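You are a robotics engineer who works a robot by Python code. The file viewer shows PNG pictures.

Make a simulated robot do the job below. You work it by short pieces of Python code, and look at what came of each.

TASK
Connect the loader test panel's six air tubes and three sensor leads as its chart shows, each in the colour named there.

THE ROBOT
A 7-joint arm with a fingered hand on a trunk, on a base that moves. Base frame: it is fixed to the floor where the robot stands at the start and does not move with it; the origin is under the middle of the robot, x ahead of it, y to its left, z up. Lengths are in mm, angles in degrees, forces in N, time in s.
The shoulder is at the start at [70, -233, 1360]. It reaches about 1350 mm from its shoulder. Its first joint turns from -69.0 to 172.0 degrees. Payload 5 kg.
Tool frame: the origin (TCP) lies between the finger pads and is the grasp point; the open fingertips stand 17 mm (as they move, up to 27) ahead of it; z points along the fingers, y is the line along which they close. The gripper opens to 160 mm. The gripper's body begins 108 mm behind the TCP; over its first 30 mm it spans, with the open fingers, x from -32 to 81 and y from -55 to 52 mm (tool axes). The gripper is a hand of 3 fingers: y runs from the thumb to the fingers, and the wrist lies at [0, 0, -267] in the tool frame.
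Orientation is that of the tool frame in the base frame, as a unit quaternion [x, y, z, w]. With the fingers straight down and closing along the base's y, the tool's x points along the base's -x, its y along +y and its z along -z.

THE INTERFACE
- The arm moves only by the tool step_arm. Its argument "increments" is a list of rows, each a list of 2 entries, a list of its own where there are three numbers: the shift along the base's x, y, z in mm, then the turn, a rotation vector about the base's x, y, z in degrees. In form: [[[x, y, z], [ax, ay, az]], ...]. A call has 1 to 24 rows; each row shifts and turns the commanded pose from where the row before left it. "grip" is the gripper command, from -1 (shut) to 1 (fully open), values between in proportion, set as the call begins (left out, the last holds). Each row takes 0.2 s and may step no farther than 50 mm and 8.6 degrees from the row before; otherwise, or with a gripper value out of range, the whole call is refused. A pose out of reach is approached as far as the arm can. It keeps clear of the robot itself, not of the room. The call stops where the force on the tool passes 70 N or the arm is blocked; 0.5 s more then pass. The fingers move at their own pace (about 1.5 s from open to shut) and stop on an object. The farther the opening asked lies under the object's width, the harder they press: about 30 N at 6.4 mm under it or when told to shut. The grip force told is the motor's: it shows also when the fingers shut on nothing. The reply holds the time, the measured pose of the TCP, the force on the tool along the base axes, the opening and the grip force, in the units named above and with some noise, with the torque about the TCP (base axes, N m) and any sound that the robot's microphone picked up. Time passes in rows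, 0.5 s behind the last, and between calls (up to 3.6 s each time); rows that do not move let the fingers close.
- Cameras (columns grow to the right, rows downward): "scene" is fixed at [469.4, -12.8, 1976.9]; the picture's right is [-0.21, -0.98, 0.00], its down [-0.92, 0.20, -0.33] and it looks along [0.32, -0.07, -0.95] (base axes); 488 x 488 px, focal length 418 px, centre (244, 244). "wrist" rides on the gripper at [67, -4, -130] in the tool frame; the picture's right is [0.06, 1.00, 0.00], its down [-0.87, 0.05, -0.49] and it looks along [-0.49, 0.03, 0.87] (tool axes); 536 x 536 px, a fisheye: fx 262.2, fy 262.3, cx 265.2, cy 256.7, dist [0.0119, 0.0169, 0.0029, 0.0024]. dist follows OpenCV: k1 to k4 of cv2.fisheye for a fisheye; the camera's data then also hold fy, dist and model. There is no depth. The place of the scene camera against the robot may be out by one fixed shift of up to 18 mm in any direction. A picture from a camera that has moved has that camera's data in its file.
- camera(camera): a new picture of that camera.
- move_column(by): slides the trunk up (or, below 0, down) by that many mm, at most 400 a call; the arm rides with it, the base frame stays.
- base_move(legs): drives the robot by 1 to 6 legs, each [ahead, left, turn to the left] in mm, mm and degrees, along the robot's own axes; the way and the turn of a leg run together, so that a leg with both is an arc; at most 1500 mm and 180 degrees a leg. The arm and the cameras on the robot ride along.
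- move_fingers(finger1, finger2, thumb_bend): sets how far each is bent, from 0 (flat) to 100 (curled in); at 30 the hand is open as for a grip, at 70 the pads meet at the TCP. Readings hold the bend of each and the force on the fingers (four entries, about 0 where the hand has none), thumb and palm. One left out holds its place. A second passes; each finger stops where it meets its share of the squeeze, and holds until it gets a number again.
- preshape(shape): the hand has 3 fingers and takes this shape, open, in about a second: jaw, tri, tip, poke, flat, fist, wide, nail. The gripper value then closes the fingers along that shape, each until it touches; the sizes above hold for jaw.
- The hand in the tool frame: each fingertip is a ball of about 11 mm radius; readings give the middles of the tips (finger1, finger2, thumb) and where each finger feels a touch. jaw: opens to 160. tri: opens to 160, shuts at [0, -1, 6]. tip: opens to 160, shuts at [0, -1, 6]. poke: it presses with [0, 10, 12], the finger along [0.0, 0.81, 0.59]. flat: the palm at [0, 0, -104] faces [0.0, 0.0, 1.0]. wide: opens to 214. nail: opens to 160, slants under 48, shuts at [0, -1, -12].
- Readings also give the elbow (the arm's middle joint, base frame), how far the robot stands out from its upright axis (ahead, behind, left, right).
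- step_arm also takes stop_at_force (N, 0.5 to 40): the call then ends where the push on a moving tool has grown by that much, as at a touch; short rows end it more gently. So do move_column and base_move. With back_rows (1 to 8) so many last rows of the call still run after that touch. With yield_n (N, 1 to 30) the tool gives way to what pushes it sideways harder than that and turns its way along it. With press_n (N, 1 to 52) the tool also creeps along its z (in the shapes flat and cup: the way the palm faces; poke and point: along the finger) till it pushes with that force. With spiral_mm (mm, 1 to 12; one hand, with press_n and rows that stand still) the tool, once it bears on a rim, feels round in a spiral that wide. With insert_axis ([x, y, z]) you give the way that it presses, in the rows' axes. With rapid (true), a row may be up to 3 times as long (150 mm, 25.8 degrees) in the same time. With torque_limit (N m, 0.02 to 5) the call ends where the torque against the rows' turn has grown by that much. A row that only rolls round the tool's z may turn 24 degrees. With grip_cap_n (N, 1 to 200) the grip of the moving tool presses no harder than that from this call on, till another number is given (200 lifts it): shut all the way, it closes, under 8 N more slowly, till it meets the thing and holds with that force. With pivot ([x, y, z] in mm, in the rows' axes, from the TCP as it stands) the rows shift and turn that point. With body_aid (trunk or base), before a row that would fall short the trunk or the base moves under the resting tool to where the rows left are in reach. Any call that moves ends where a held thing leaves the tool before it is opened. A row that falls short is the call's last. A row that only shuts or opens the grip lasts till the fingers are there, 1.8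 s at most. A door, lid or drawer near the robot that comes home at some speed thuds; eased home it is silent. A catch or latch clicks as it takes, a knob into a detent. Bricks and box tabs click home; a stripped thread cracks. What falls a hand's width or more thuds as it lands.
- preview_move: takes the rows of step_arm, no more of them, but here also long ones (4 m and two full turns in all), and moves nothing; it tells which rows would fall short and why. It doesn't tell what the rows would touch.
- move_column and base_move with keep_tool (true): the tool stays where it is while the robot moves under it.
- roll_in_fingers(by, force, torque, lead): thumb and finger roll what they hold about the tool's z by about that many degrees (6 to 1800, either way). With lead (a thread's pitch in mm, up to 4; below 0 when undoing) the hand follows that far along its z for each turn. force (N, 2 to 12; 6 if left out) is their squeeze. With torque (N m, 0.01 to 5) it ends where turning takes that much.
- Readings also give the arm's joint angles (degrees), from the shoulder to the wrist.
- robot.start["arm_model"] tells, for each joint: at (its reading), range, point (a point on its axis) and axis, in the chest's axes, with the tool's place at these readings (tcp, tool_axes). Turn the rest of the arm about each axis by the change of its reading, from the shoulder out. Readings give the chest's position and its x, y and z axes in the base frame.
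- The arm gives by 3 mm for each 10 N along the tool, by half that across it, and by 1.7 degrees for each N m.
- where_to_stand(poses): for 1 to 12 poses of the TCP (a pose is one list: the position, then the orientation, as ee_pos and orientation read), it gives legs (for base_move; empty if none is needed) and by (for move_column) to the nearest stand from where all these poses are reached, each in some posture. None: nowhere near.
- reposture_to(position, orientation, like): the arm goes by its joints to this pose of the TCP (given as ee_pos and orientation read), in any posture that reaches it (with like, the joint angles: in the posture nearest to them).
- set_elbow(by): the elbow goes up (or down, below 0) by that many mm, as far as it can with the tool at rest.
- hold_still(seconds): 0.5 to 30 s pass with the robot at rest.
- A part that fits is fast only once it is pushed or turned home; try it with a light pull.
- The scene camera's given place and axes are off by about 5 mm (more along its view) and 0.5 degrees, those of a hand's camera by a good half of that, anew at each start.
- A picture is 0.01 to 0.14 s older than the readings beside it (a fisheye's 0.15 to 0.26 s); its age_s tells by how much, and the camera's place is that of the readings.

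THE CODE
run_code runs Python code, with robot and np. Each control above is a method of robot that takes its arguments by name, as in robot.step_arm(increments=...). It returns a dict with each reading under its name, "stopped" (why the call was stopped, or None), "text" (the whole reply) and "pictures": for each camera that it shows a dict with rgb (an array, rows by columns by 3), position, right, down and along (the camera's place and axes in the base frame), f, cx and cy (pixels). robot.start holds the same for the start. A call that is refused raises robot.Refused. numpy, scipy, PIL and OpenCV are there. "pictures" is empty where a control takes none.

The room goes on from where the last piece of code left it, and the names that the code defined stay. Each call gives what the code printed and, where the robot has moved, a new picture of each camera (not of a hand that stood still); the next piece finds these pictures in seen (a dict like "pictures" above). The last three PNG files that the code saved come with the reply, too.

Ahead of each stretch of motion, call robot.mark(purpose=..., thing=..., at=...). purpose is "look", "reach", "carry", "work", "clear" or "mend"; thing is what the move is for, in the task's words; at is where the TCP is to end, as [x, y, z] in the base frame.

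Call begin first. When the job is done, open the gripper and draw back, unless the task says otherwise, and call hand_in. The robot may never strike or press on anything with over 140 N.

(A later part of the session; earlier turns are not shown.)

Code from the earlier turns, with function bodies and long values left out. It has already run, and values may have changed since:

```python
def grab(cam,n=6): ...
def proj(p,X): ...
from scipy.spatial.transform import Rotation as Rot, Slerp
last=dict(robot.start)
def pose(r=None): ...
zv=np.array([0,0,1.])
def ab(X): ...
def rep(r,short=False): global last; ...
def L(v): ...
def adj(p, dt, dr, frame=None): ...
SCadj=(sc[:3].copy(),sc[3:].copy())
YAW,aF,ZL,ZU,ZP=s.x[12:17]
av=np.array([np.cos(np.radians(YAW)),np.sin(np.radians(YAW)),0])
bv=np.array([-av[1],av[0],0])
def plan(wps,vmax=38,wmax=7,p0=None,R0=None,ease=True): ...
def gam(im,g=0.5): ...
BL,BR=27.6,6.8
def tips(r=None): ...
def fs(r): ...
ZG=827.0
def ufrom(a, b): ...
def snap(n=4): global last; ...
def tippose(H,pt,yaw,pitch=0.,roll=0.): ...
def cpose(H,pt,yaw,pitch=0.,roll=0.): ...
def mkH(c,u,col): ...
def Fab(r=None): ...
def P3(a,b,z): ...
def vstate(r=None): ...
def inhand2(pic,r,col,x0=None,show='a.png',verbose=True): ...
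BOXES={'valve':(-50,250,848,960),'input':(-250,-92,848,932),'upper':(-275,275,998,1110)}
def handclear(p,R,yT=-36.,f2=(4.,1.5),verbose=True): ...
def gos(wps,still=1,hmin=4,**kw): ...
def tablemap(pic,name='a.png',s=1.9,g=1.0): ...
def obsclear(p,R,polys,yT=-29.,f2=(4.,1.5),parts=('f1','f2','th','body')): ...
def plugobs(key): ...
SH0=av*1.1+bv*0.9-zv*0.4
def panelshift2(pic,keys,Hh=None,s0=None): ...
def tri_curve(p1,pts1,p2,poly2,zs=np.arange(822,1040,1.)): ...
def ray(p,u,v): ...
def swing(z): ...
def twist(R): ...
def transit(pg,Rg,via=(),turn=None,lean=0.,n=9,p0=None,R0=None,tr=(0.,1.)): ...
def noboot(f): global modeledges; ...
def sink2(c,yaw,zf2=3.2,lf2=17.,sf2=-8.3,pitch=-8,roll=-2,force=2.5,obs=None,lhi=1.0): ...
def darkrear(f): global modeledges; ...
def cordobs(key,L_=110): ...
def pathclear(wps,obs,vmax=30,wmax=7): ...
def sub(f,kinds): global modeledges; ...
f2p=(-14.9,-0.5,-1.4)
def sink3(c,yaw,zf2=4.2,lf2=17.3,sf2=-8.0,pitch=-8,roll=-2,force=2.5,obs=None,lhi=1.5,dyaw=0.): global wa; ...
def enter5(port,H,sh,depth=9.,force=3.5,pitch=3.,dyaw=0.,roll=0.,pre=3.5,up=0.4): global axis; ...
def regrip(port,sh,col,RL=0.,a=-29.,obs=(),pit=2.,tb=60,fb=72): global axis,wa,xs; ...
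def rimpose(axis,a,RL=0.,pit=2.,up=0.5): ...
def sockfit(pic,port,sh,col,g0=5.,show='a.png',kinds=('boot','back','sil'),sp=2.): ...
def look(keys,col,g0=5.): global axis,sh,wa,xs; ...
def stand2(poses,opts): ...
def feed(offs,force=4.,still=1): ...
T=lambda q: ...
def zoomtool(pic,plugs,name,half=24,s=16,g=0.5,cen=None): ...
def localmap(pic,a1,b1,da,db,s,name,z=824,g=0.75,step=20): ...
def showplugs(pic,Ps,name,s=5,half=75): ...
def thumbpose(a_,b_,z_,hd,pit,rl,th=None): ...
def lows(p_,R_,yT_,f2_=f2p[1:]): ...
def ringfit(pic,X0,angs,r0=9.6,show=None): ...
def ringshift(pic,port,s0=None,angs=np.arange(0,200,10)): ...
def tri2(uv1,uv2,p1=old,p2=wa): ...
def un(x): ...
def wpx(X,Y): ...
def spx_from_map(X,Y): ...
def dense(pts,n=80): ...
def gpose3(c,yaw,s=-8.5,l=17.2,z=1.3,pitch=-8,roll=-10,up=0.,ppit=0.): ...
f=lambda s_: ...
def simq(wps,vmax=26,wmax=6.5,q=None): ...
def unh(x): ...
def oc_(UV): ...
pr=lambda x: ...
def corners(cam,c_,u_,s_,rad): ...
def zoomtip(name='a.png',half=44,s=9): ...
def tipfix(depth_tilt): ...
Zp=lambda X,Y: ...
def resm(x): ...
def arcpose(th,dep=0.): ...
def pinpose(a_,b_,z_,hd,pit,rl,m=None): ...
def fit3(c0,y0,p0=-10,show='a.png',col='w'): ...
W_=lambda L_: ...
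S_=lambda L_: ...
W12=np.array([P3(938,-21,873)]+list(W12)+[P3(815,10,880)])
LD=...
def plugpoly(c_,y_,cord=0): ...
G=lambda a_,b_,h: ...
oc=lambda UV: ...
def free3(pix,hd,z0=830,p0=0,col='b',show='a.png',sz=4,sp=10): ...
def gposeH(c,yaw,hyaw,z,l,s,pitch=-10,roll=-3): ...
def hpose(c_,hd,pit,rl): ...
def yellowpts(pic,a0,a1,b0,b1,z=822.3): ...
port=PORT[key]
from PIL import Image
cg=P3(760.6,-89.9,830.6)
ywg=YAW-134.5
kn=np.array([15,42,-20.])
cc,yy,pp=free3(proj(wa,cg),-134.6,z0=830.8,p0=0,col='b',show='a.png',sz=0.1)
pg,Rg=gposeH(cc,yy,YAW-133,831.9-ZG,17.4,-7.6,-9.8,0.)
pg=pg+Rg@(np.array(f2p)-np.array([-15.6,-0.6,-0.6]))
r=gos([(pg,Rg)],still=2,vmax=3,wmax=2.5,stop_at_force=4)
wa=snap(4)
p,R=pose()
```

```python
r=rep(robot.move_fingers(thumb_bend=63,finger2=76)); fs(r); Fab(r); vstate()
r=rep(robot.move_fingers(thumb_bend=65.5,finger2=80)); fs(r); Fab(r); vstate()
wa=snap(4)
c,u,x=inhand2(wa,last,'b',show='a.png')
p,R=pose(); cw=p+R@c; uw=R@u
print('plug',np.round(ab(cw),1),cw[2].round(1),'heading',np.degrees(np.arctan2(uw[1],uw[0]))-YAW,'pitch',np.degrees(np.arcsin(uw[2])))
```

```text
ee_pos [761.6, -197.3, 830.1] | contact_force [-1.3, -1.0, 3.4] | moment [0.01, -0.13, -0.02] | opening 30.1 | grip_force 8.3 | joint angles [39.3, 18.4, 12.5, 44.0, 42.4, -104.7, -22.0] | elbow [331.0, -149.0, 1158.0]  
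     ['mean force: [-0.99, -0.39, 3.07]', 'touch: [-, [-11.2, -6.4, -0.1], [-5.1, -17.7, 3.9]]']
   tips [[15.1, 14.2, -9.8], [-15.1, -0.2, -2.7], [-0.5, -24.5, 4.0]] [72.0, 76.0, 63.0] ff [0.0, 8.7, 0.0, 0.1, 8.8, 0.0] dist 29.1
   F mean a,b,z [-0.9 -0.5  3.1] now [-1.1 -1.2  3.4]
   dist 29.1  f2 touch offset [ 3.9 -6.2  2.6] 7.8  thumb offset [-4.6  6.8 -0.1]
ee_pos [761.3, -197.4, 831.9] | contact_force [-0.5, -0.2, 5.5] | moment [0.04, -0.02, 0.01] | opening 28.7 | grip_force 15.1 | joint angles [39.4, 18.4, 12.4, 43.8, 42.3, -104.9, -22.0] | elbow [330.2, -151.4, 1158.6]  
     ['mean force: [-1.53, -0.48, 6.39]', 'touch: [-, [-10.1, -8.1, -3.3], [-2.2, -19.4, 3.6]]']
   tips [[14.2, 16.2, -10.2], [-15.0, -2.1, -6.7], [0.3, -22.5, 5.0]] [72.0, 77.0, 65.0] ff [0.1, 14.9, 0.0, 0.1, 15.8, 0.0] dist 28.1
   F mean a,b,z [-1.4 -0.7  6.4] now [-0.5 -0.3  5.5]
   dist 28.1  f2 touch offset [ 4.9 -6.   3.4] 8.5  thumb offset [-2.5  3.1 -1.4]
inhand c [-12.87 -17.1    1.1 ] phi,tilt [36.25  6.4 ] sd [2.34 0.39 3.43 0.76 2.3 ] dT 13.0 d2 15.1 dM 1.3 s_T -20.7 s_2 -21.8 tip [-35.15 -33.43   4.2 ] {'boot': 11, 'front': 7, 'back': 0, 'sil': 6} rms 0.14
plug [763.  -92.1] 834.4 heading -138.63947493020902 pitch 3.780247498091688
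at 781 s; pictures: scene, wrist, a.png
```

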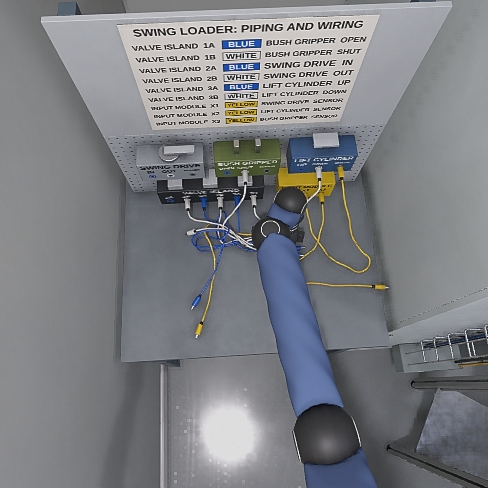

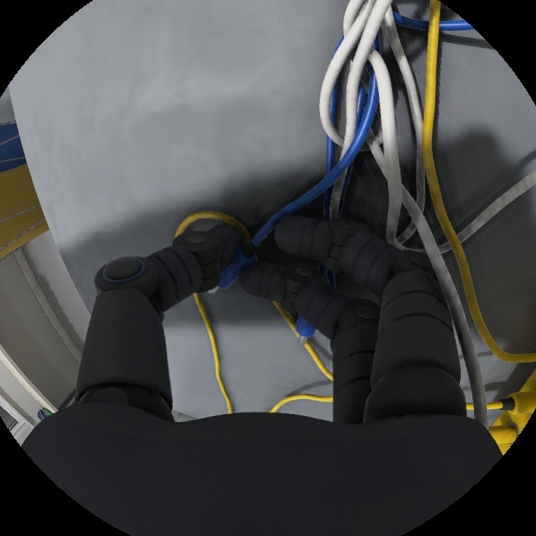

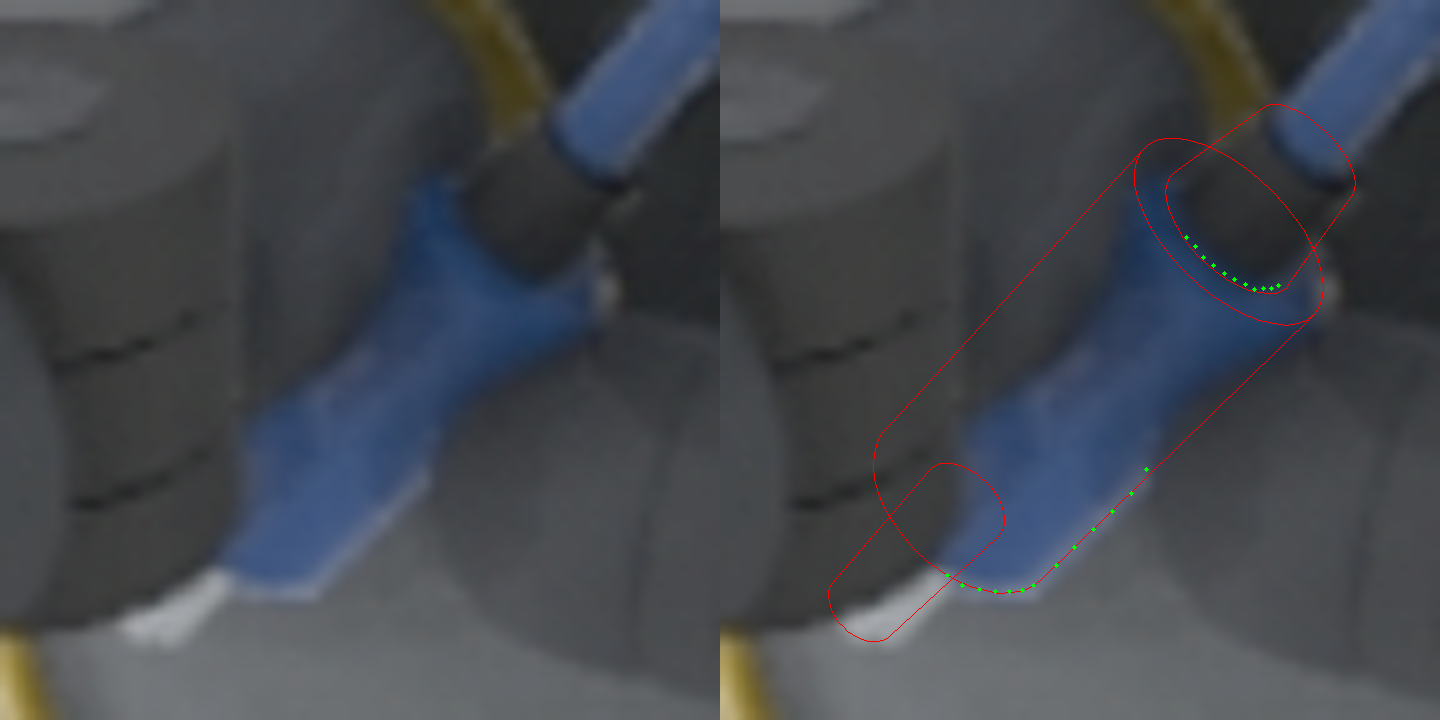

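```python
H=mkH(c,u,'b'); print(BOXES); print('LD',[np.round([*ab(np.array(q_)),q_[2]],0) for q_ in (LD[0] if isinstance(LD,tuple) else LD)])
for nm in ('W12','W34','BUN'):
    P_=globals()[nm]; P_=P_[0] if isinstance(P_,tuple) else P_
    print(nm,[tuple(np.round([*ab(np.array(q_)),q_[2]],0)) for q_ in P_])
p,R=pose()
w1=(p+zv*14,R); w2=hpose(P3(764,-108,872),-124,-8,0)
robot.mark(purpose='carry',thing='blue tube from 3A to LIFT CYLINDER UP',at=L(tippose(H,port-av*5.5,YAW,0,-34)[0]))
r=gos([w1,w2],still=3,vmax=14,wmax=5,stop_at_force=8); fs(r); Fab(r); vstate()
wa=snap(4)
c,u,x=inhand2(wa,last,'b',show='a.png')
sc=adj(grab('scene',3),*SCadj); tablemap(sc,'b.png')
```

```text
{'valve': (-50, 250, 848, 960), 'input': (-250, -92, 848, 932), 'upper': (-275, 275, 1001, 1110)}
LD [array([ 938., -185., 1023.]), array([ 900., -165., 1014.]), array([ 872., -128.,  985.]), array([860., -95., 935.]), array([848., -60., 890.]), array([835., -25., 870.])]
W12 [(np.float64(938.0), np.float64(-21.0), np.float64(873.0)), (np.float64(915.0), np.float64(-29.0), np.float64(862.0)), (np.float64(870.0), np.float64(-45.0), np.float64(874.0)), (np.float64(832.0), np.float64(-58.0), np.float64(889.0)), (np.float64(809.0), np.float64(-53.0), np.float64(904.0)), (np.float64(795.0), np.float64(-39.0), np.float64(903.0)), (np.float64(793.0), np.float64(-20.0), np.float64(895.0)), (np.float64(801.0), np.float64(-4.0), np.float64(889.0)), (np.float64(815.0), np.float64(10.0), np.float64(880.0))]
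W34 [(np.float64(853.0), np.float64(-0.0), np.float64(835.0)), (np.float64(851.0), np.float64(-48.0), np.float64(829.0)), (np.float64(840.0), np.float64(-64.0), np.float64(836.0)), (np.float64(828.0), np.float64(-74.0), np.float64(832.0)), (np.float64(815.0), np.float64(-71.0), np.float64(834.0)), (np.float64(808.0), np.float64(-55.0), np.float64(845.0)), (np.float64(806.0), np.float64(-30.0), np.float64(862.0)), (np.float64(815.0), np.float64(0.0), np.float64(878.0))]
BUN [(np.float64(815.0), np.float64(10.0), np.float64(885.0)), (np.float64(845.0), np.float64(60.0), np.float64(905.0)), (np.float64(865.0), np.float64(95.0), np.float64(905.0)), (np.float64(900.0), np.float64(50.0), np.float64(970.0)), (np.float64(938.0), np.float64(5.0), np.float64(1022.0))]
sim end q [  39.   21.    8.   47.   39. -109.  -26.] min margin 6 min clear 60 rows 5
   hand clear start 67 min 65 end 65
ee_pos [758.9, -208.5, 867.2] | contact_force [0.4, 0.5, 0.0] | moment [-0.01, 0.03, 0.01] | opening 28.4 | grip_force 14.5 | joint angles [37.5, 20.9, 7.1, 49.7, 39.0, -110.7, -24.9] | elbow [323.9, -174.9, 1152.3]  
     ['mean force: [-0.2, 0.21, -0.43]', 'touch: [-, [-11.4, -8.7, -6.3], [-3.0, -20.3, 0.6]]', "joints allow a turn about the tool's z of: [240.0, -250.0]"]
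   tips [[14.2, 16.2, -10.2], [-15.1, -3.8, -8.1], [-0.1, -22.3, 3.7]] [72.0, 78.0, 64.0] ff [0.0, 14.1, 0.1, 0.0, 14.4, 0.1] dist 26.6
   F mean a,b,z [-0.2  0.2 -0.4] now [0.3 0.6 0. ]
   dist 26.6  f2 touch offset [ 3.7 -4.9  1.8] 6.4  thumb offset [-2.9  2.  -3.1]
inhand c [-12.37 -18.76  -1.54] phi,tilt [36.91  5.86] sd [1.05 0.21 1.52 0.73 1.27] dT 11.8 d2 14.8 dM 0.7 s_T -20.9 s_2 -21.2 tip [-34.48 -35.37   1.3 ] {'boot': 8, 'front': 8, 'back': 1, 'sil': 6} rms 0.27
at 784 s; pictures: scene, wrist, a.png, b.png
```

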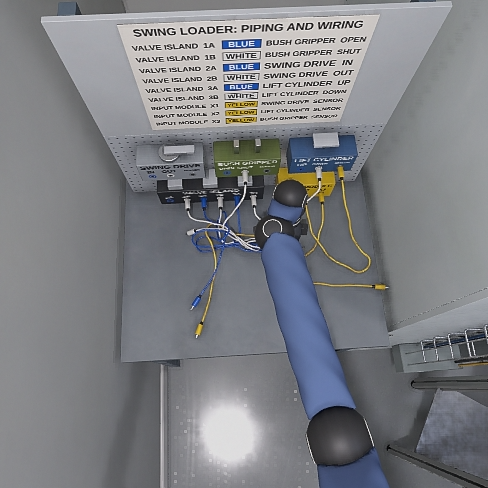

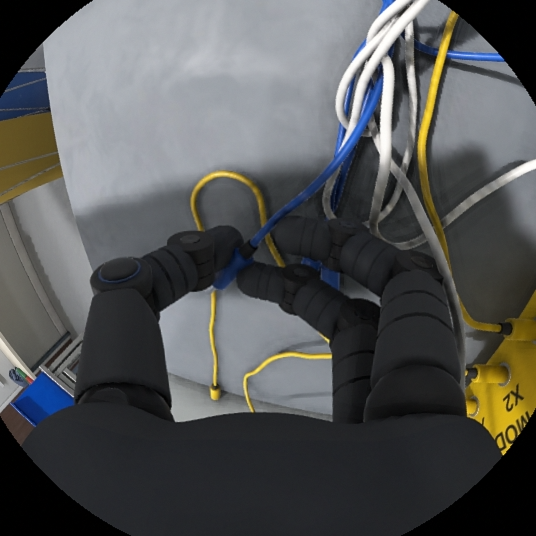

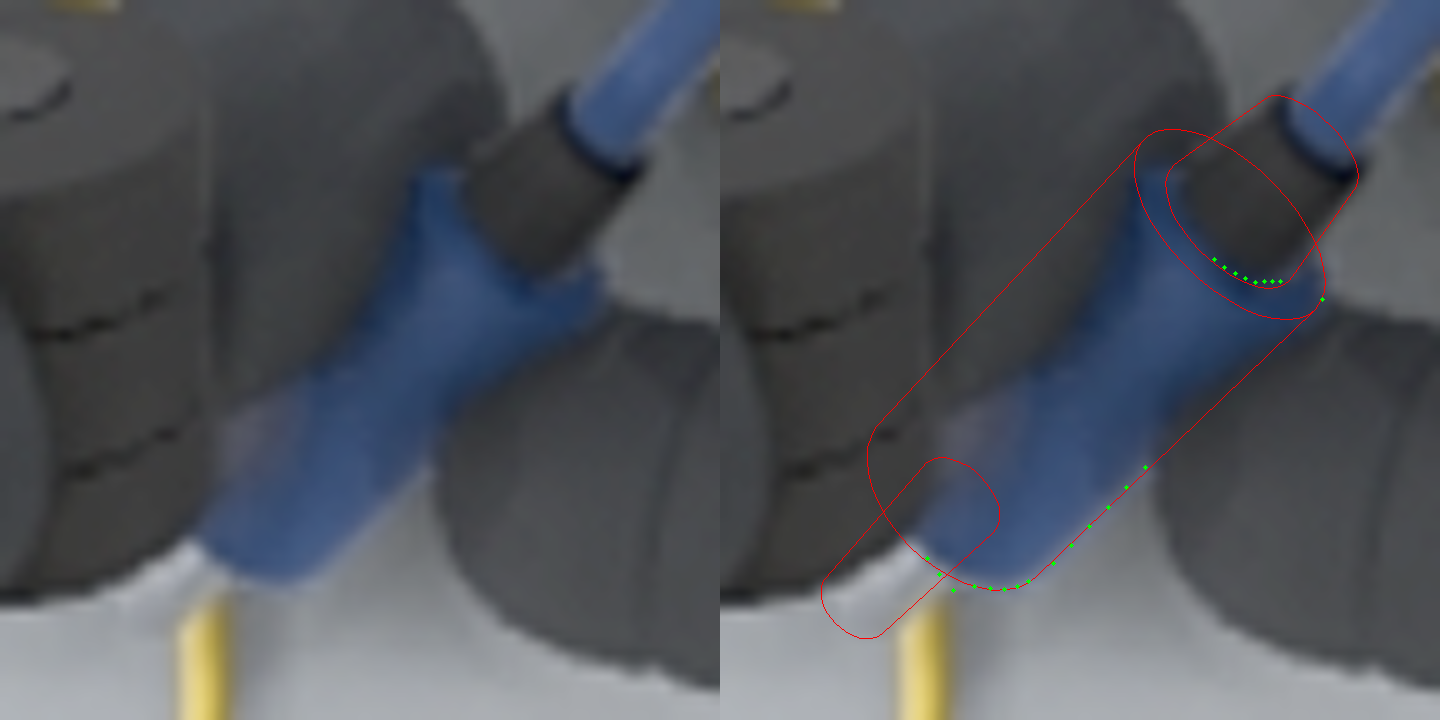

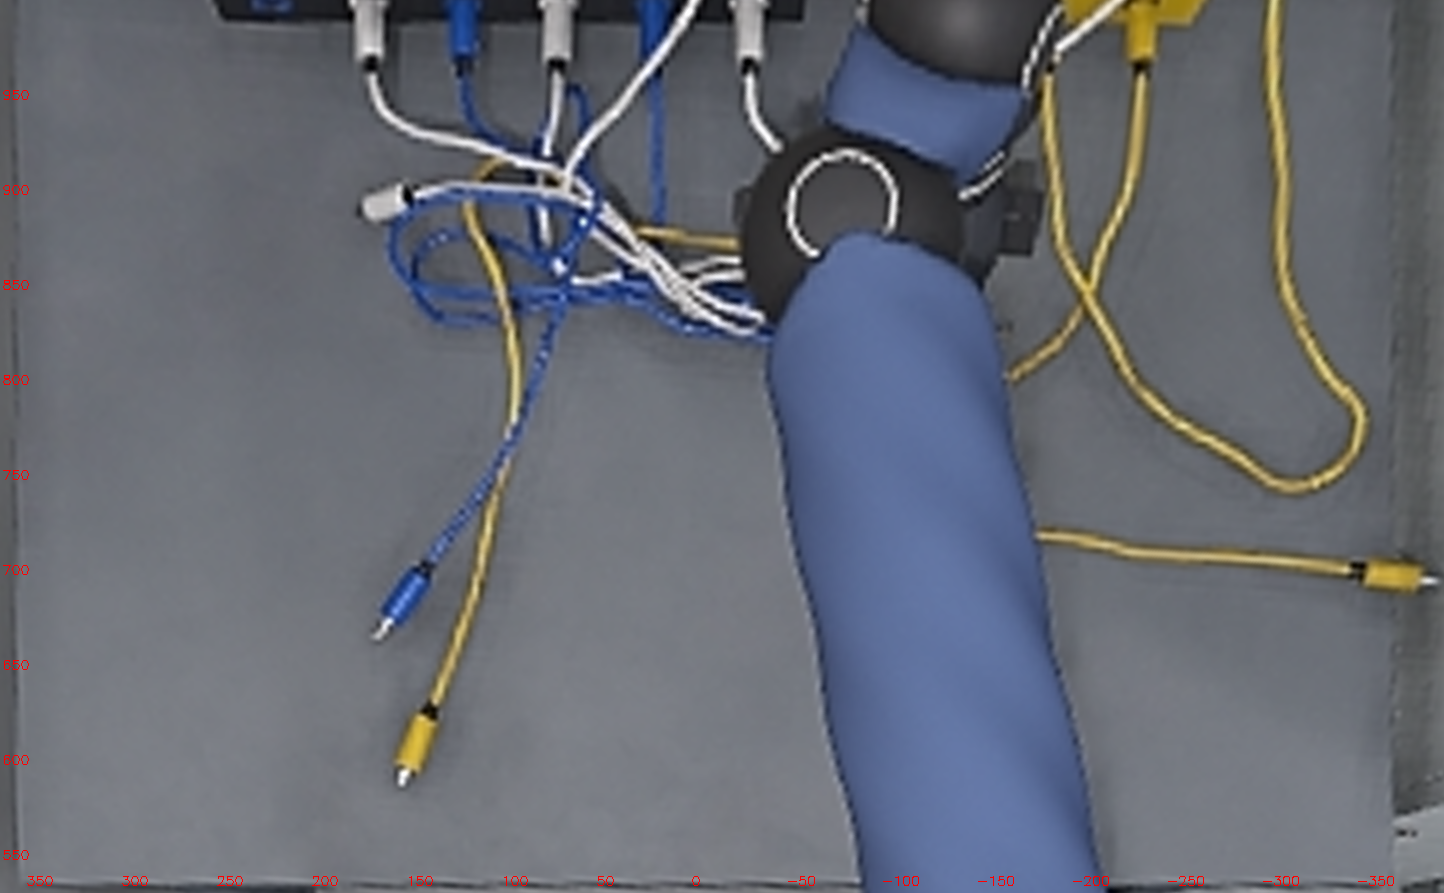

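```python
H=mkH(np.array([-12.6,-18.0,0.0]),ufrom(36.6,6.0),'b')
def pl(a_,b_,z_,hd,pit,rl): return cpose(H,P3(a_,b_,z_),YAW+hd,pit,rl)
p,R=pose(); Fw=R@H['F']; print('now heading,pitch,roll',Rot.from_matrix(Fw).as_euler('ZYX',degrees=True)*[1,-1,1]-[YAW,0,0], np.round(ab(p+R@H['c'])),(p+R@H['c'])[2])
E_=P3(825,-10,865)
obs=[(LD if isinstance(LD,tuple) else (LD,3.)),(W12 if isinstance(W12,tuple) else (W12,3.))]+list(plugobs('Ldown'))
def chk(wps,vmax=26,wmax=6.5):
    qs,rows=simq(wps,vmax,wmax); rows,X,Q=plan(wps,vmax,wmax)
    yT=last['fingertips'][2][1]; f2_=tuple(last['fingertips'][1][1:])
    for i,(x_,q_,j_) in enumerate(zip(X,Q,qs)):
        if i%2 and i<len(X)-1: continue
        R_=q_.as_matrix(); bo=x_+R_@(H['c']-H['u']*24); d=E_-bo; dl=np.linalg.norm(d); dF=(R_@H['F']).T@d/dl
        print(i,np.round([*ab(x_+R_@H['c']),(x_+R_@H['c'])[2]]),'len %.0f'%dl,'pull dir',dF.round(2),'q',j_.round(),'hc',handclear(x_,R_,yT,f2_,False),obsclear(x_,R_,obs,yT,f2_))
wps=[pl(778,-185,905,-110,10,-5),pl(795,-235,950,-95,15,-12),pl(825,-205,1020,-58,14,-24),pl(872,-155,1055,-18,10,-32),pl(915,-139,1035,0,8,-34)]
chk(wps)
```

```text
now heading,pitch,roll [-130.34    5.44   -1.01] [ 763. -107.] 869.9531853948463
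0 [ 763. -107.  870.] len 91 pull dir [-0.98 -0.17  0.06] q [  38.   21.    8.   47.   39. -109.  -25.] hc 66.3 [-16.8, 11.9, 100.1, 94.7]
2 [ 769. -143.  883.] len 122 pull dir [-0.98 -0.18  0.  ] q [  39.   23.    7.   46.   33. -111.  -30.] hc 54.7 [-14.4, 34.2, 78.9, 72.8]
4 [ 778. -186.  906.] len 163 pull dir [-0.99 -0.09 -0.06] q [  39.   26.    4.   46.   27. -113.  -36.] hc 45.5 [-8.5, 64.0, 58.8, 52.1]
6 [ 792. -230.  940.] len 211 pull dir [-1.    0.02 -0.09] q [  42.   29.   -0.   42.   20. -115.  -41.] hc 34.8 [-0.3, 99.7, 43.3, 35.4]
8 [ 801. -233.  969.] len 224 pull dir [-0.97  0.21 -0.14] q [  43.   30.   -5.   43.   13. -117.  -46.] hc 42.2 [-1.8, 101.1, 45.0, 37.6]
10 [ 811. -223.  994.] len 228 pull dir [-0.9  0.4 -0.2] q [  44.   31.   -8.   46.    8. -119.  -51.] hc 47.7 [2.0, 98.3, 60.0, 53.6]
12 [ 821. -209. 1015.] len 230 pull dir [-0.79  0.56 -0.25] q [  44.   31.  -10.   48.    2. -120.  -56.] hc 52.6 [9.5, 97.0, 76.5, 70.2]
14 [ 833. -195. 1031.] len 232 pull dir [-0.68  0.68 -0.28] q [  44.   31.  -13.   52.   -3. -120.  -61.] hc 54.4 [24.0, 99.4, 86.7, 79.5]
16 [ 846. -178. 1045.] len 233 pull dir [-0.56  0.77 -0.32] q [  43.   32.  -15.   55.   -8. -119.  -66.] hc 60.4 [39.3, 105.6, 87.3, 79.8]
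18 [ 862. -162. 1054.] len 233 pull dir [-0.46  0.82 -0.34] q [  43.   32.  -17.   59.  -13. -117.  -71.] hc 65.6 [40.8, 111.6, 81.4, 74.3]
20 [ 882. -150. 1053.] len 231 pull dir [-0.4   0.85 -0.33] q [  42.   33.  -19.   60.  -18. -113.  -76.] hc 65.3 [33.8, 110.9, 66.6, 59.6]
22 [ 909. -141. 1039.] len 222 pull dir [-0.4   0.87 -0.28] q [  43.   34.  -22.   59.  -23. -106.  -79.] hc 48.4 [15.9, 100.2, 38.9, 33.4]
23 [ 915. -139. 1035.] len 221 pull dir [-0.4   0.88 -0.26] q [  43.   34.  -23.   59.  -23. -104.  -80.] hc 42.3 [14.0, 97.9, 34.0, 29.4]
at 784 s; pictures: none, as the robot has not moved
```

```python
wps=[pl(750,-170,895,-114,9,6),pl(745,-225,945,-100,12,12),pl(785,-205,1015,-62,16,4),pl(855,-160,1055,-22,14,-20),pl(915,-139,1033,0,8,-34)]
chk(wps); print(last['trunk travel left (down, up)'])
```

```text
0 [ 763. -107.  870.] len 91 pull dir [-0.98 -0.17  0.06] q [  38.   21.    8.   47.   39. -109.  -25.] hc 66.3 [-16.8, 11.9, 100.1, 94.7]
2 [ 755. -138.  879.] len 123 pull dir [-1.   -0.08  0.03] q [  34.   23.    5.   55.   36. -111.  -29.] hc 88.3 [-0.8, 27.1, 105.0, 98.6]
4 [ 749. -179.  901.] len 165 pull dir [-1.    0.04 -0.04] q [  28.   26.    2.   64.   33. -111.  -34.] hc 122.2 [22.8, 54.2, 114.3, 107.3]
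6 [ 745. -222.  937.] len 214 pull dir [-0.98  0.13 -0.15] q [  23.   30.    1.   74.   31. -111.  -39.] hc 147.2 [46.2, 93.8, 121.1, 113.2]
8 [ 751. -224.  966.] len 226 pull dir [-0.92  0.27 -0.27] q [  22.   31.    1.   79.   26. -112.  -45.] hc 146.8 [49.8, 99.6, 126.5, 118.6]
10 [ 764. -217.  990.] len 229 pull dir [-0.84  0.4  -0.37] q [  23.   32.    1.   80.   21. -112.  -53.] hc 146.4 [56.3, 104.1, 124.4, 116.6]
12 [ 781. -208. 1011.] len 231 pull dir [-0.74  0.49 -0.46] q [  24.   32.    1.   81.   16. -112.  -60.] hc 148.8 [62.6, 110.6, 124.8, 117.4]
14 [ 798. -196. 1028.] len 233 pull dir [-0.65  0.59 -0.49] q [  26.   32.   -2.   80.   11. -112.  -66.] hc 141.7 [64.6, 114.5, 124.9, 117.4]
16 [ 818. -181. 1043.] len 233 pull dir [-0.56  0.66 -0.5 ] q [  30.   33.   -6.   77.    5. -113.  -72.] hc 127.0 [65.3, 118.8, 114.5, 106.8]
18 [ 841. -167. 1053.] len 233 pull dir [-0.48  0.72 -0.5 ] q [  33.   33.   -9.   74.   -1. -113.  -77.] hc 111.1 [55.8, 121.4, 98.9, 91.5]
20 [ 866. -155. 1054.] len 231 pull dir [-0.43  0.79 -0.44] q [  36.   34.  -14.   69.   -6. -111.  -82.] hc 91.4 [40.5, 116.8, 80.6, 73.1]
22 [ 897. -144. 1043.] len 223 pull dir [-0.41  0.85 -0.33] q [  40.   35.  -21.   64.  -11. -107.  -85.] hc 63.1 [19.8, 103.8, 49.6, 42.9]
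24 [ 915. -139. 1033.] len 219 pull dir [-0.4   0.88 -0.25] q [  42.   35.  -25.   60.  -14. -104.  -87.] hc 42.3 [12.4, 96.0, 33.7, 29.1]
[-934.0, 6.0]
at 784 s; pictures: none, as the robot has not moved
```

```python
wps=[pl(750,-170,895,-114,9,6),pl(743,-245,948,-102,13,12)]
r=gos(wps,still=2,vmax=20,wmax=5,stop_at_force=6); fs(r); Fab(r); vstate()
wa=snap(4)
c,u,x=inhand2(wa,last,'b',x0=[-12.6,-18,0,36.6,6],show='a.png')
Image.fromarray(gam(wa['rgb'],0.7)).resize((1072,1072),Image.LANCZOS).save('c.png')
sc=adj(grab('scene',3),*SCadj); tablemap(sc,'b.png')
```

```text
sim end q [  22.   32.    1.   76.   30. -112.  -39.] min margin 3 min clear 61 rows 11
   hand clear start 66 min 71 end 134
ee_pos [711.3, -334.9, 943.9] | contact_force [-0.1, 0.7, -0.5] | moment [0.0, 0.0, -0.01] | opening 28.4 | grip_force 14.3 | joint angles [21.2, 32.0, 1.1, 77.7, 28.7, -112.4, -37.3] | elbow [229.5, -313.1, 1113.7]  
     ['mean force: [-0.1, 0.19, 0.09]', 'touch: [-, [-10.8, -8.7, -6.0], [-2.9, -19.1, 0.5]]', "joints allow a turn about the tool's z of: [220.0, -190.0]"]
   tips [[14.2, 16.2, -10.2], [-15.1, -3.8, -8.1], [-0.1, -22.3, 3.7]] [72.0, 78.0, 64.0] ff [0.0, 14.3, 0.0, 0.0, 14.4, 0.0] dist 26.6
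   F mean a,b,z [-0.1  0.2  0.1] now [-0.2  0.7 -0.5]
   dist 26.6  f2 touch offset [ 4.3 -4.9  2.1] 6.8  thumb offset [-2.8  3.2 -3.2]
inhand c [-12.77 -19.1   -1.39] phi,tilt [37.27  3.56] sd [1.93 0.35 2.75 0.94 2.29] dT 11.6 d2 14.9 dM 1.0 s_T -21.6 s_2 -21.6 tip [-34.85 -35.9    0.33] {'boot': 8, 'front': 8, 'back': 1, 'sil': 7} rms 0.25
at 795 s; pictures: scene, wrist, a.png, c.png, b.png
```

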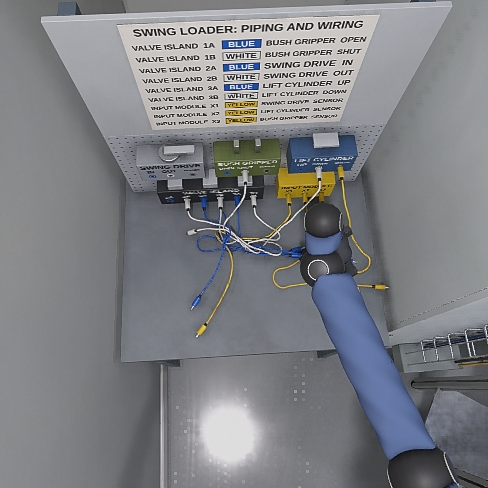

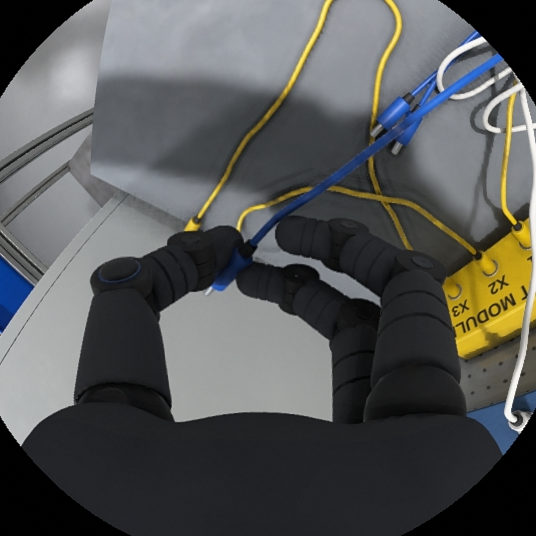

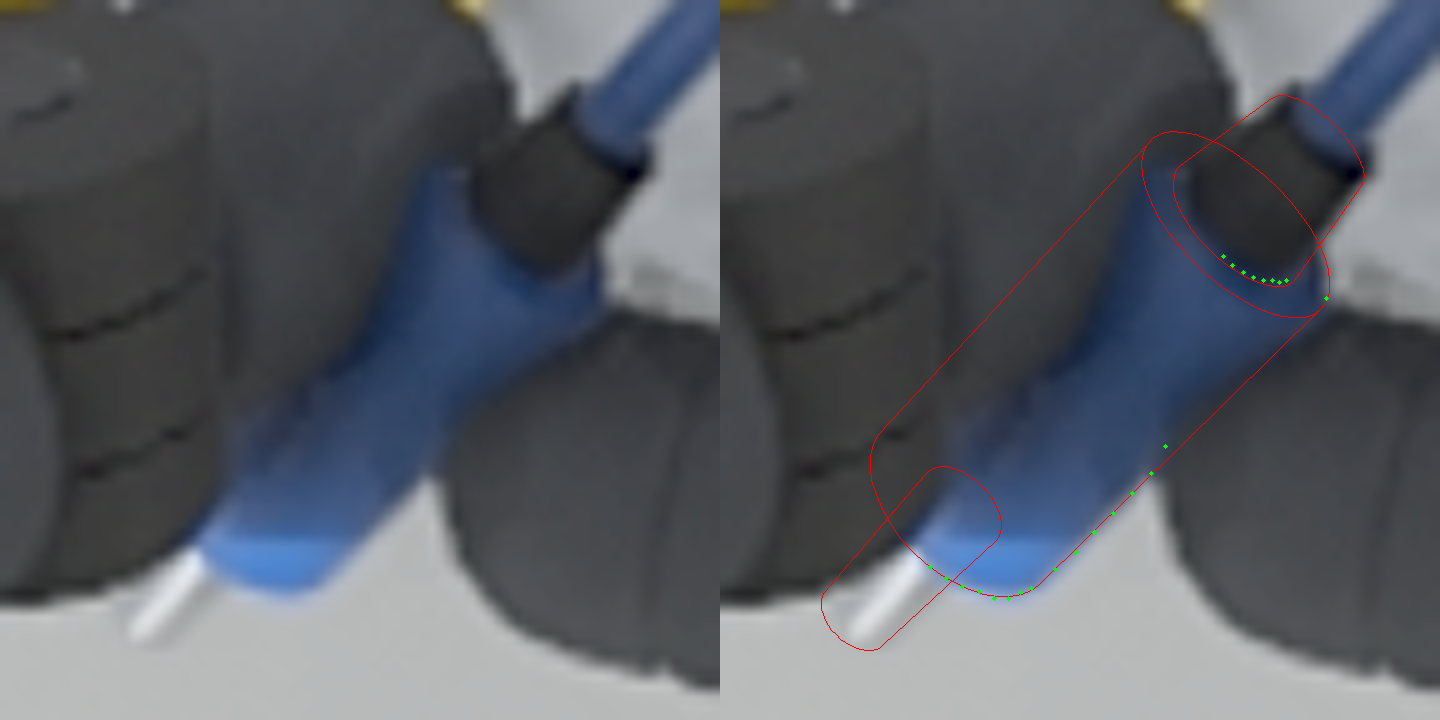

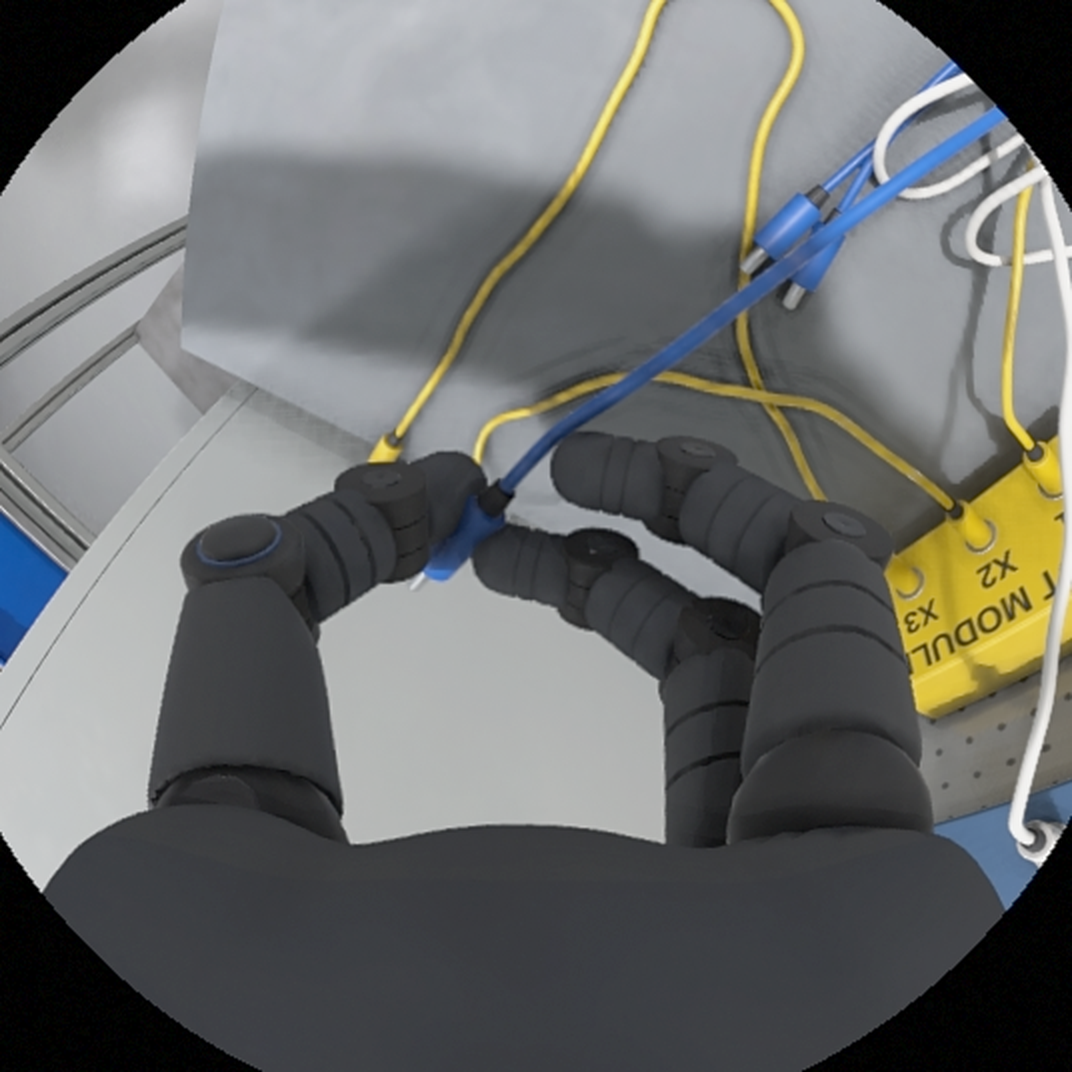

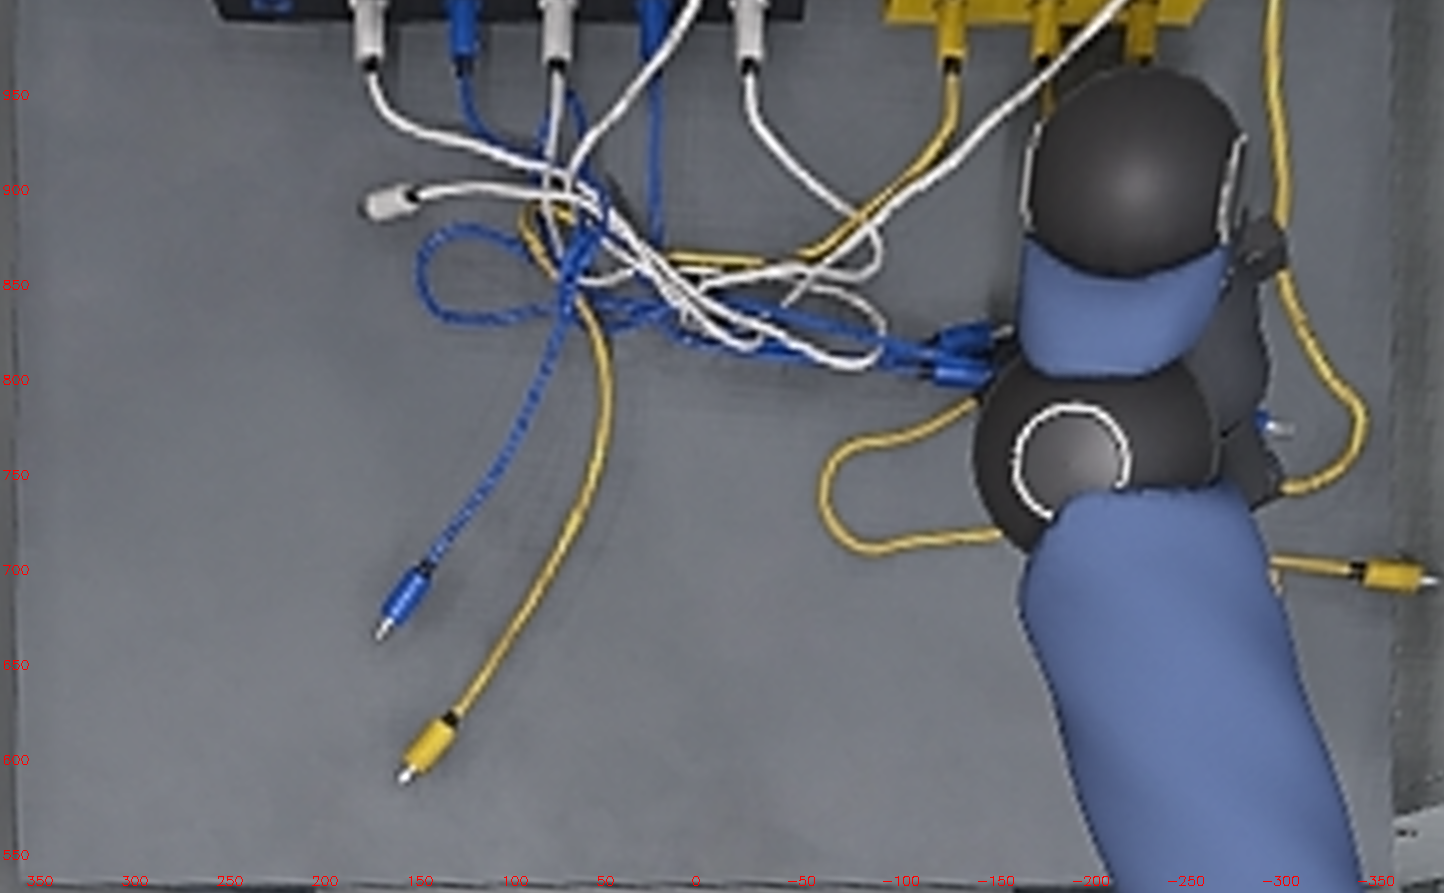

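```python
H=mkH(np.array([-12.6,-18.6,-0.8]),ufrom(36.9,5.0),'b')
def pivotH(H,deg,r=None):
    r=r or last; f2_,th_=np.array(r['fingertips'][1]),np.array(r['fingertips'][2])
    l_=f2_-th_; l_=l_-H['u']*(l_@H['u']); l_/=np.linalg.norm(l_)
    pin_=H['c']+H['u']*(((f2_+th_)/2-H['c'])@H['u'])
    Q_=Rot.from_rotvec(l_*np.radians(deg))
    if Q_.apply(H['u'])[2]<H['u'][2] and deg>0: Q_=Q_.inv()
    H2=mkH(pin_+Q_.apply(H['c']-pin_),Q_.apply(H['u']),H['col']); H2['pin']=pin_; return H2
KN=np.array([-12.2,-66,-50.])
for d_ in (0,6,9,12,15):
    H2=pivotH(H,d_); u2=H2['u']; print(d_,'phi %.1f tilt %.1f'%(np.degrees(np.arctan2(-u2[1],-u2[0])),np.degrees(np.arcsin(u2[2]))),'knuckle ahead of front %.1f'%((KN-H2['c'])@u2-BL/2))
H2=pivotH(H,9); RL=-34
R2=tippose(H2,port,YAW,0,RL)[1]
def hov(g,ax=None,R_=None): 
    R_=R2 if R_ is None else R_
    return (port+SH0 if ax is None else ax)-av*g-R_@H['tip'],R_
wps=[pl(785,-210,1015,-62,16,4),pl(855,-160,1055,-22,14,-20),(hov(22)[0]+zv*6,R2),hov(14)]
chk(wps)
for g in (5,-6): 
    pp_,RR_=hov(g); print(g,'knuckle gap %.1f'%(-(pp_+RR_@KN-port)@av),obsclear(pp_,RR_,obs,-22.3,(-3.8,-8.1)))
pp_,RR_=tippose(H2,port+av*14,YAW,0,RL); print('home',obsclear(pp_,RR_,obs,-22.3,(-3.8,-8.1)),handclear(pp_,RR_,-22.3,(-3.8,-8.1)))
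```

```text
0 phi 36.9 tilt 5.0 knuckle ahead of front 9.9
6 phi 34.2 tilt 10.4 knuckle ahead of front 3.2
9 phi 32.8 tilt 13.0 knuckle ahead of front -0.3
12 phi 31.4 tilt 15.7 knuckle ahead of front -3.8
15 phi 29.9 tilt 18.4 knuckle ahead of front -7.4
0 [ 742. -245.  951.] len 240 pull dir [-0.99  0.11 -0.11] q [  22.   32.    1.   76.   29. -111.  -38.] hc 133.9 [59.5, 117.9, 125.5, 117.5]
2 [ 750. -238.  969.] len 239 pull dir [-0.95  0.24 -0.21] q [  22.   32.    1.   78.   25. -112.  -43.] hc 135.1 [52.7, 111.6, 124.4, 116.4]
4 [ 763. -227.  990.] len 237 pull dir [-0.87  0.38 -0.33] q [  23.   32.    2.   80.   20. -112.  -51.] hc 138.0 [54.6, 109.6, 122.3, 114.4]
6 [ 779. -215. 1009.] len 236 pull dir [-0.76  0.48 -0.43] q [  24.   31.    2.   81.   15. -112.  -59.] hc 142.7 [63.0, 112.8, 122.6, 115.0]
8 [ 796. -201. 1025.] len 234 pull dir [-0.66  0.58 -0.48] q [  26.   31.    0.   80.    9. -112.  -65.] hc 141.7 [63.6, 115.3, 124.0, 116.6]
10 [ 815. -184. 1041.] len 233 pull dir [-0.57  0.65 -0.5 ] q [  30.   32.   -4.   77.    4. -113.  -71.] hc 127.1 [65.1, 118.6, 116.1, 108.3]
12 [ 838. -168. 1053.] len 233 pull dir [-0.49  0.72 -0.5 ] q [  33.   32.   -8.   73.   -2. -113.  -76.] hc 111.5 [56.8, 121.6, 101.3, 93.8]
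14 [ 864. -157. 1054.] len 231 pull dir [-0.44  0.78 -0.45] q [  36.   33.  -12.   69.   -7. -111.  -81.] hc 92.1 [41.2, 118.2, 82.1, 75.5]
16 [ 896. -148. 1042.] len 224 pull dir [-0.43  0.84 -0.33] q [  40.   34.  -19.   64.  -12. -107.  -84.] hc 64.9 [17.9, 103.5, 49.5, 42.5]
18 [ 927. -139. 1025.] len 218 pull dir [-0.43  0.88 -0.19] q [  44.   35.  -27.   57.  -16. -101.  -86.] hc 30.3 [6.4, 90.8, 24.9, 22.6]
19 [ 934. -139. 1019.] len 217 pull dir [-0.46  0.87 -0.17] q [  45.   34.  -28.   55.  -16. -100.  -86.] hc 23.3 [6.8, 88.9, 22.4, 18.7]
5 knuckle gap 17.8 [10.2, 93.1, 16.8, 15.2]
-6 knuckle gap 6.8 [16.3, 98.5, 12.2, 14.9]
   hand clear {'f1': 46.6, 'f2': 10.6, 'th': -3.2, 'body': 12.7}
home [21.4, 106.3, 11.7, 15.5] -3.2
at 795 s; pictures: none, as the robot has not moved
```

```python
r=gos(wps,still=3,vmax=26,wmax=6.5); fs(r); Fab(r); vstate()
wa=snap(4)
c,u,x=inhand2(wa,last,'b',x0=[-12.6,-18.6,-0.8,36.9,5],show='a.png')
sh=panelshift2(wa,['Lup','GS','Gopen'],s0=SH0); axis=port+sh
Image.fromarray(gam(wa['rgb'],0.7)).resize((1072,1072),Image.LANCZOS).save('c.png')
H=mkH(c,u,'b'); zoomtip('b.png')
p,R=pose(); w_=p+R@H['tip']-axis; print('tip rel',np.round([w_@av,w_@bv,w_[2]],1))
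```

```text
sim end q [  45.   34.  -28.   55.  -16. -100.  -86.] min margin 1 min clear 58 rows 19
   hand clear start 134 min 23 end 23
ee_pos [884.0, -269.6, 1011.4] | contact_force [1.2, 0.6, -0.1] | moment [0.01, 0.01, -0.01] | opening 28.3 | grip_force 14.1 | joint angles [43.9, 34.7, -27.0, 57.0, -16.0, -100.9, -86.5] | elbow [364.4, -269.0, 1228.8]  
     ['mean force: [0.05, 0.1, -0.38]', 'touch: [-, [-11.5, -10.1, -6.2], [-3.0, -20.0, -0.7]]', "joints allow a turn about the tool's z of: [350.0, -150.0]"]
   tips [[15.5, 16.6, -9.0], [-15.1, -3.8, -8.1], [-0.2, -22.2, 3.9]] [72.0, 78.0, 64.0] ff [0.1, 14.2, 0.1, 0.0, 14.3, 0.0] dist 26.5
   F mean a,b,z [ 0.   0.1 -0.4] now [ 1.1  0.8 -0.1]
   dist 26.5  f2 touch offset [ 3.6 -6.3  1.9] 7.5  thumb offset [-2.8  2.2 -4.6]
inhand c [-11.98 -19.2   -2.87] phi,tilt [37.08  2.93] sd [0.86 0.17 1.24 0.71 1.22] dT 11.9 d2 15.0 dM 0.5 s_T -21.0 s_2 -20.9 tip [-34.13 -35.94  -1.46] {'boot': 8, 'front': 8, 'back': 3, 'sil': 7} rms 0.22
      Lup [-0.7 -1.3] cost 0.05 vis 0.73
   panel shift a,b,z [ 0.4  0.5 -1.2] cost 0.6
tip rel [-13.    1.    3.7]
at 800 s; pictures: scene, wrist, a.png, c.png, b.png
```

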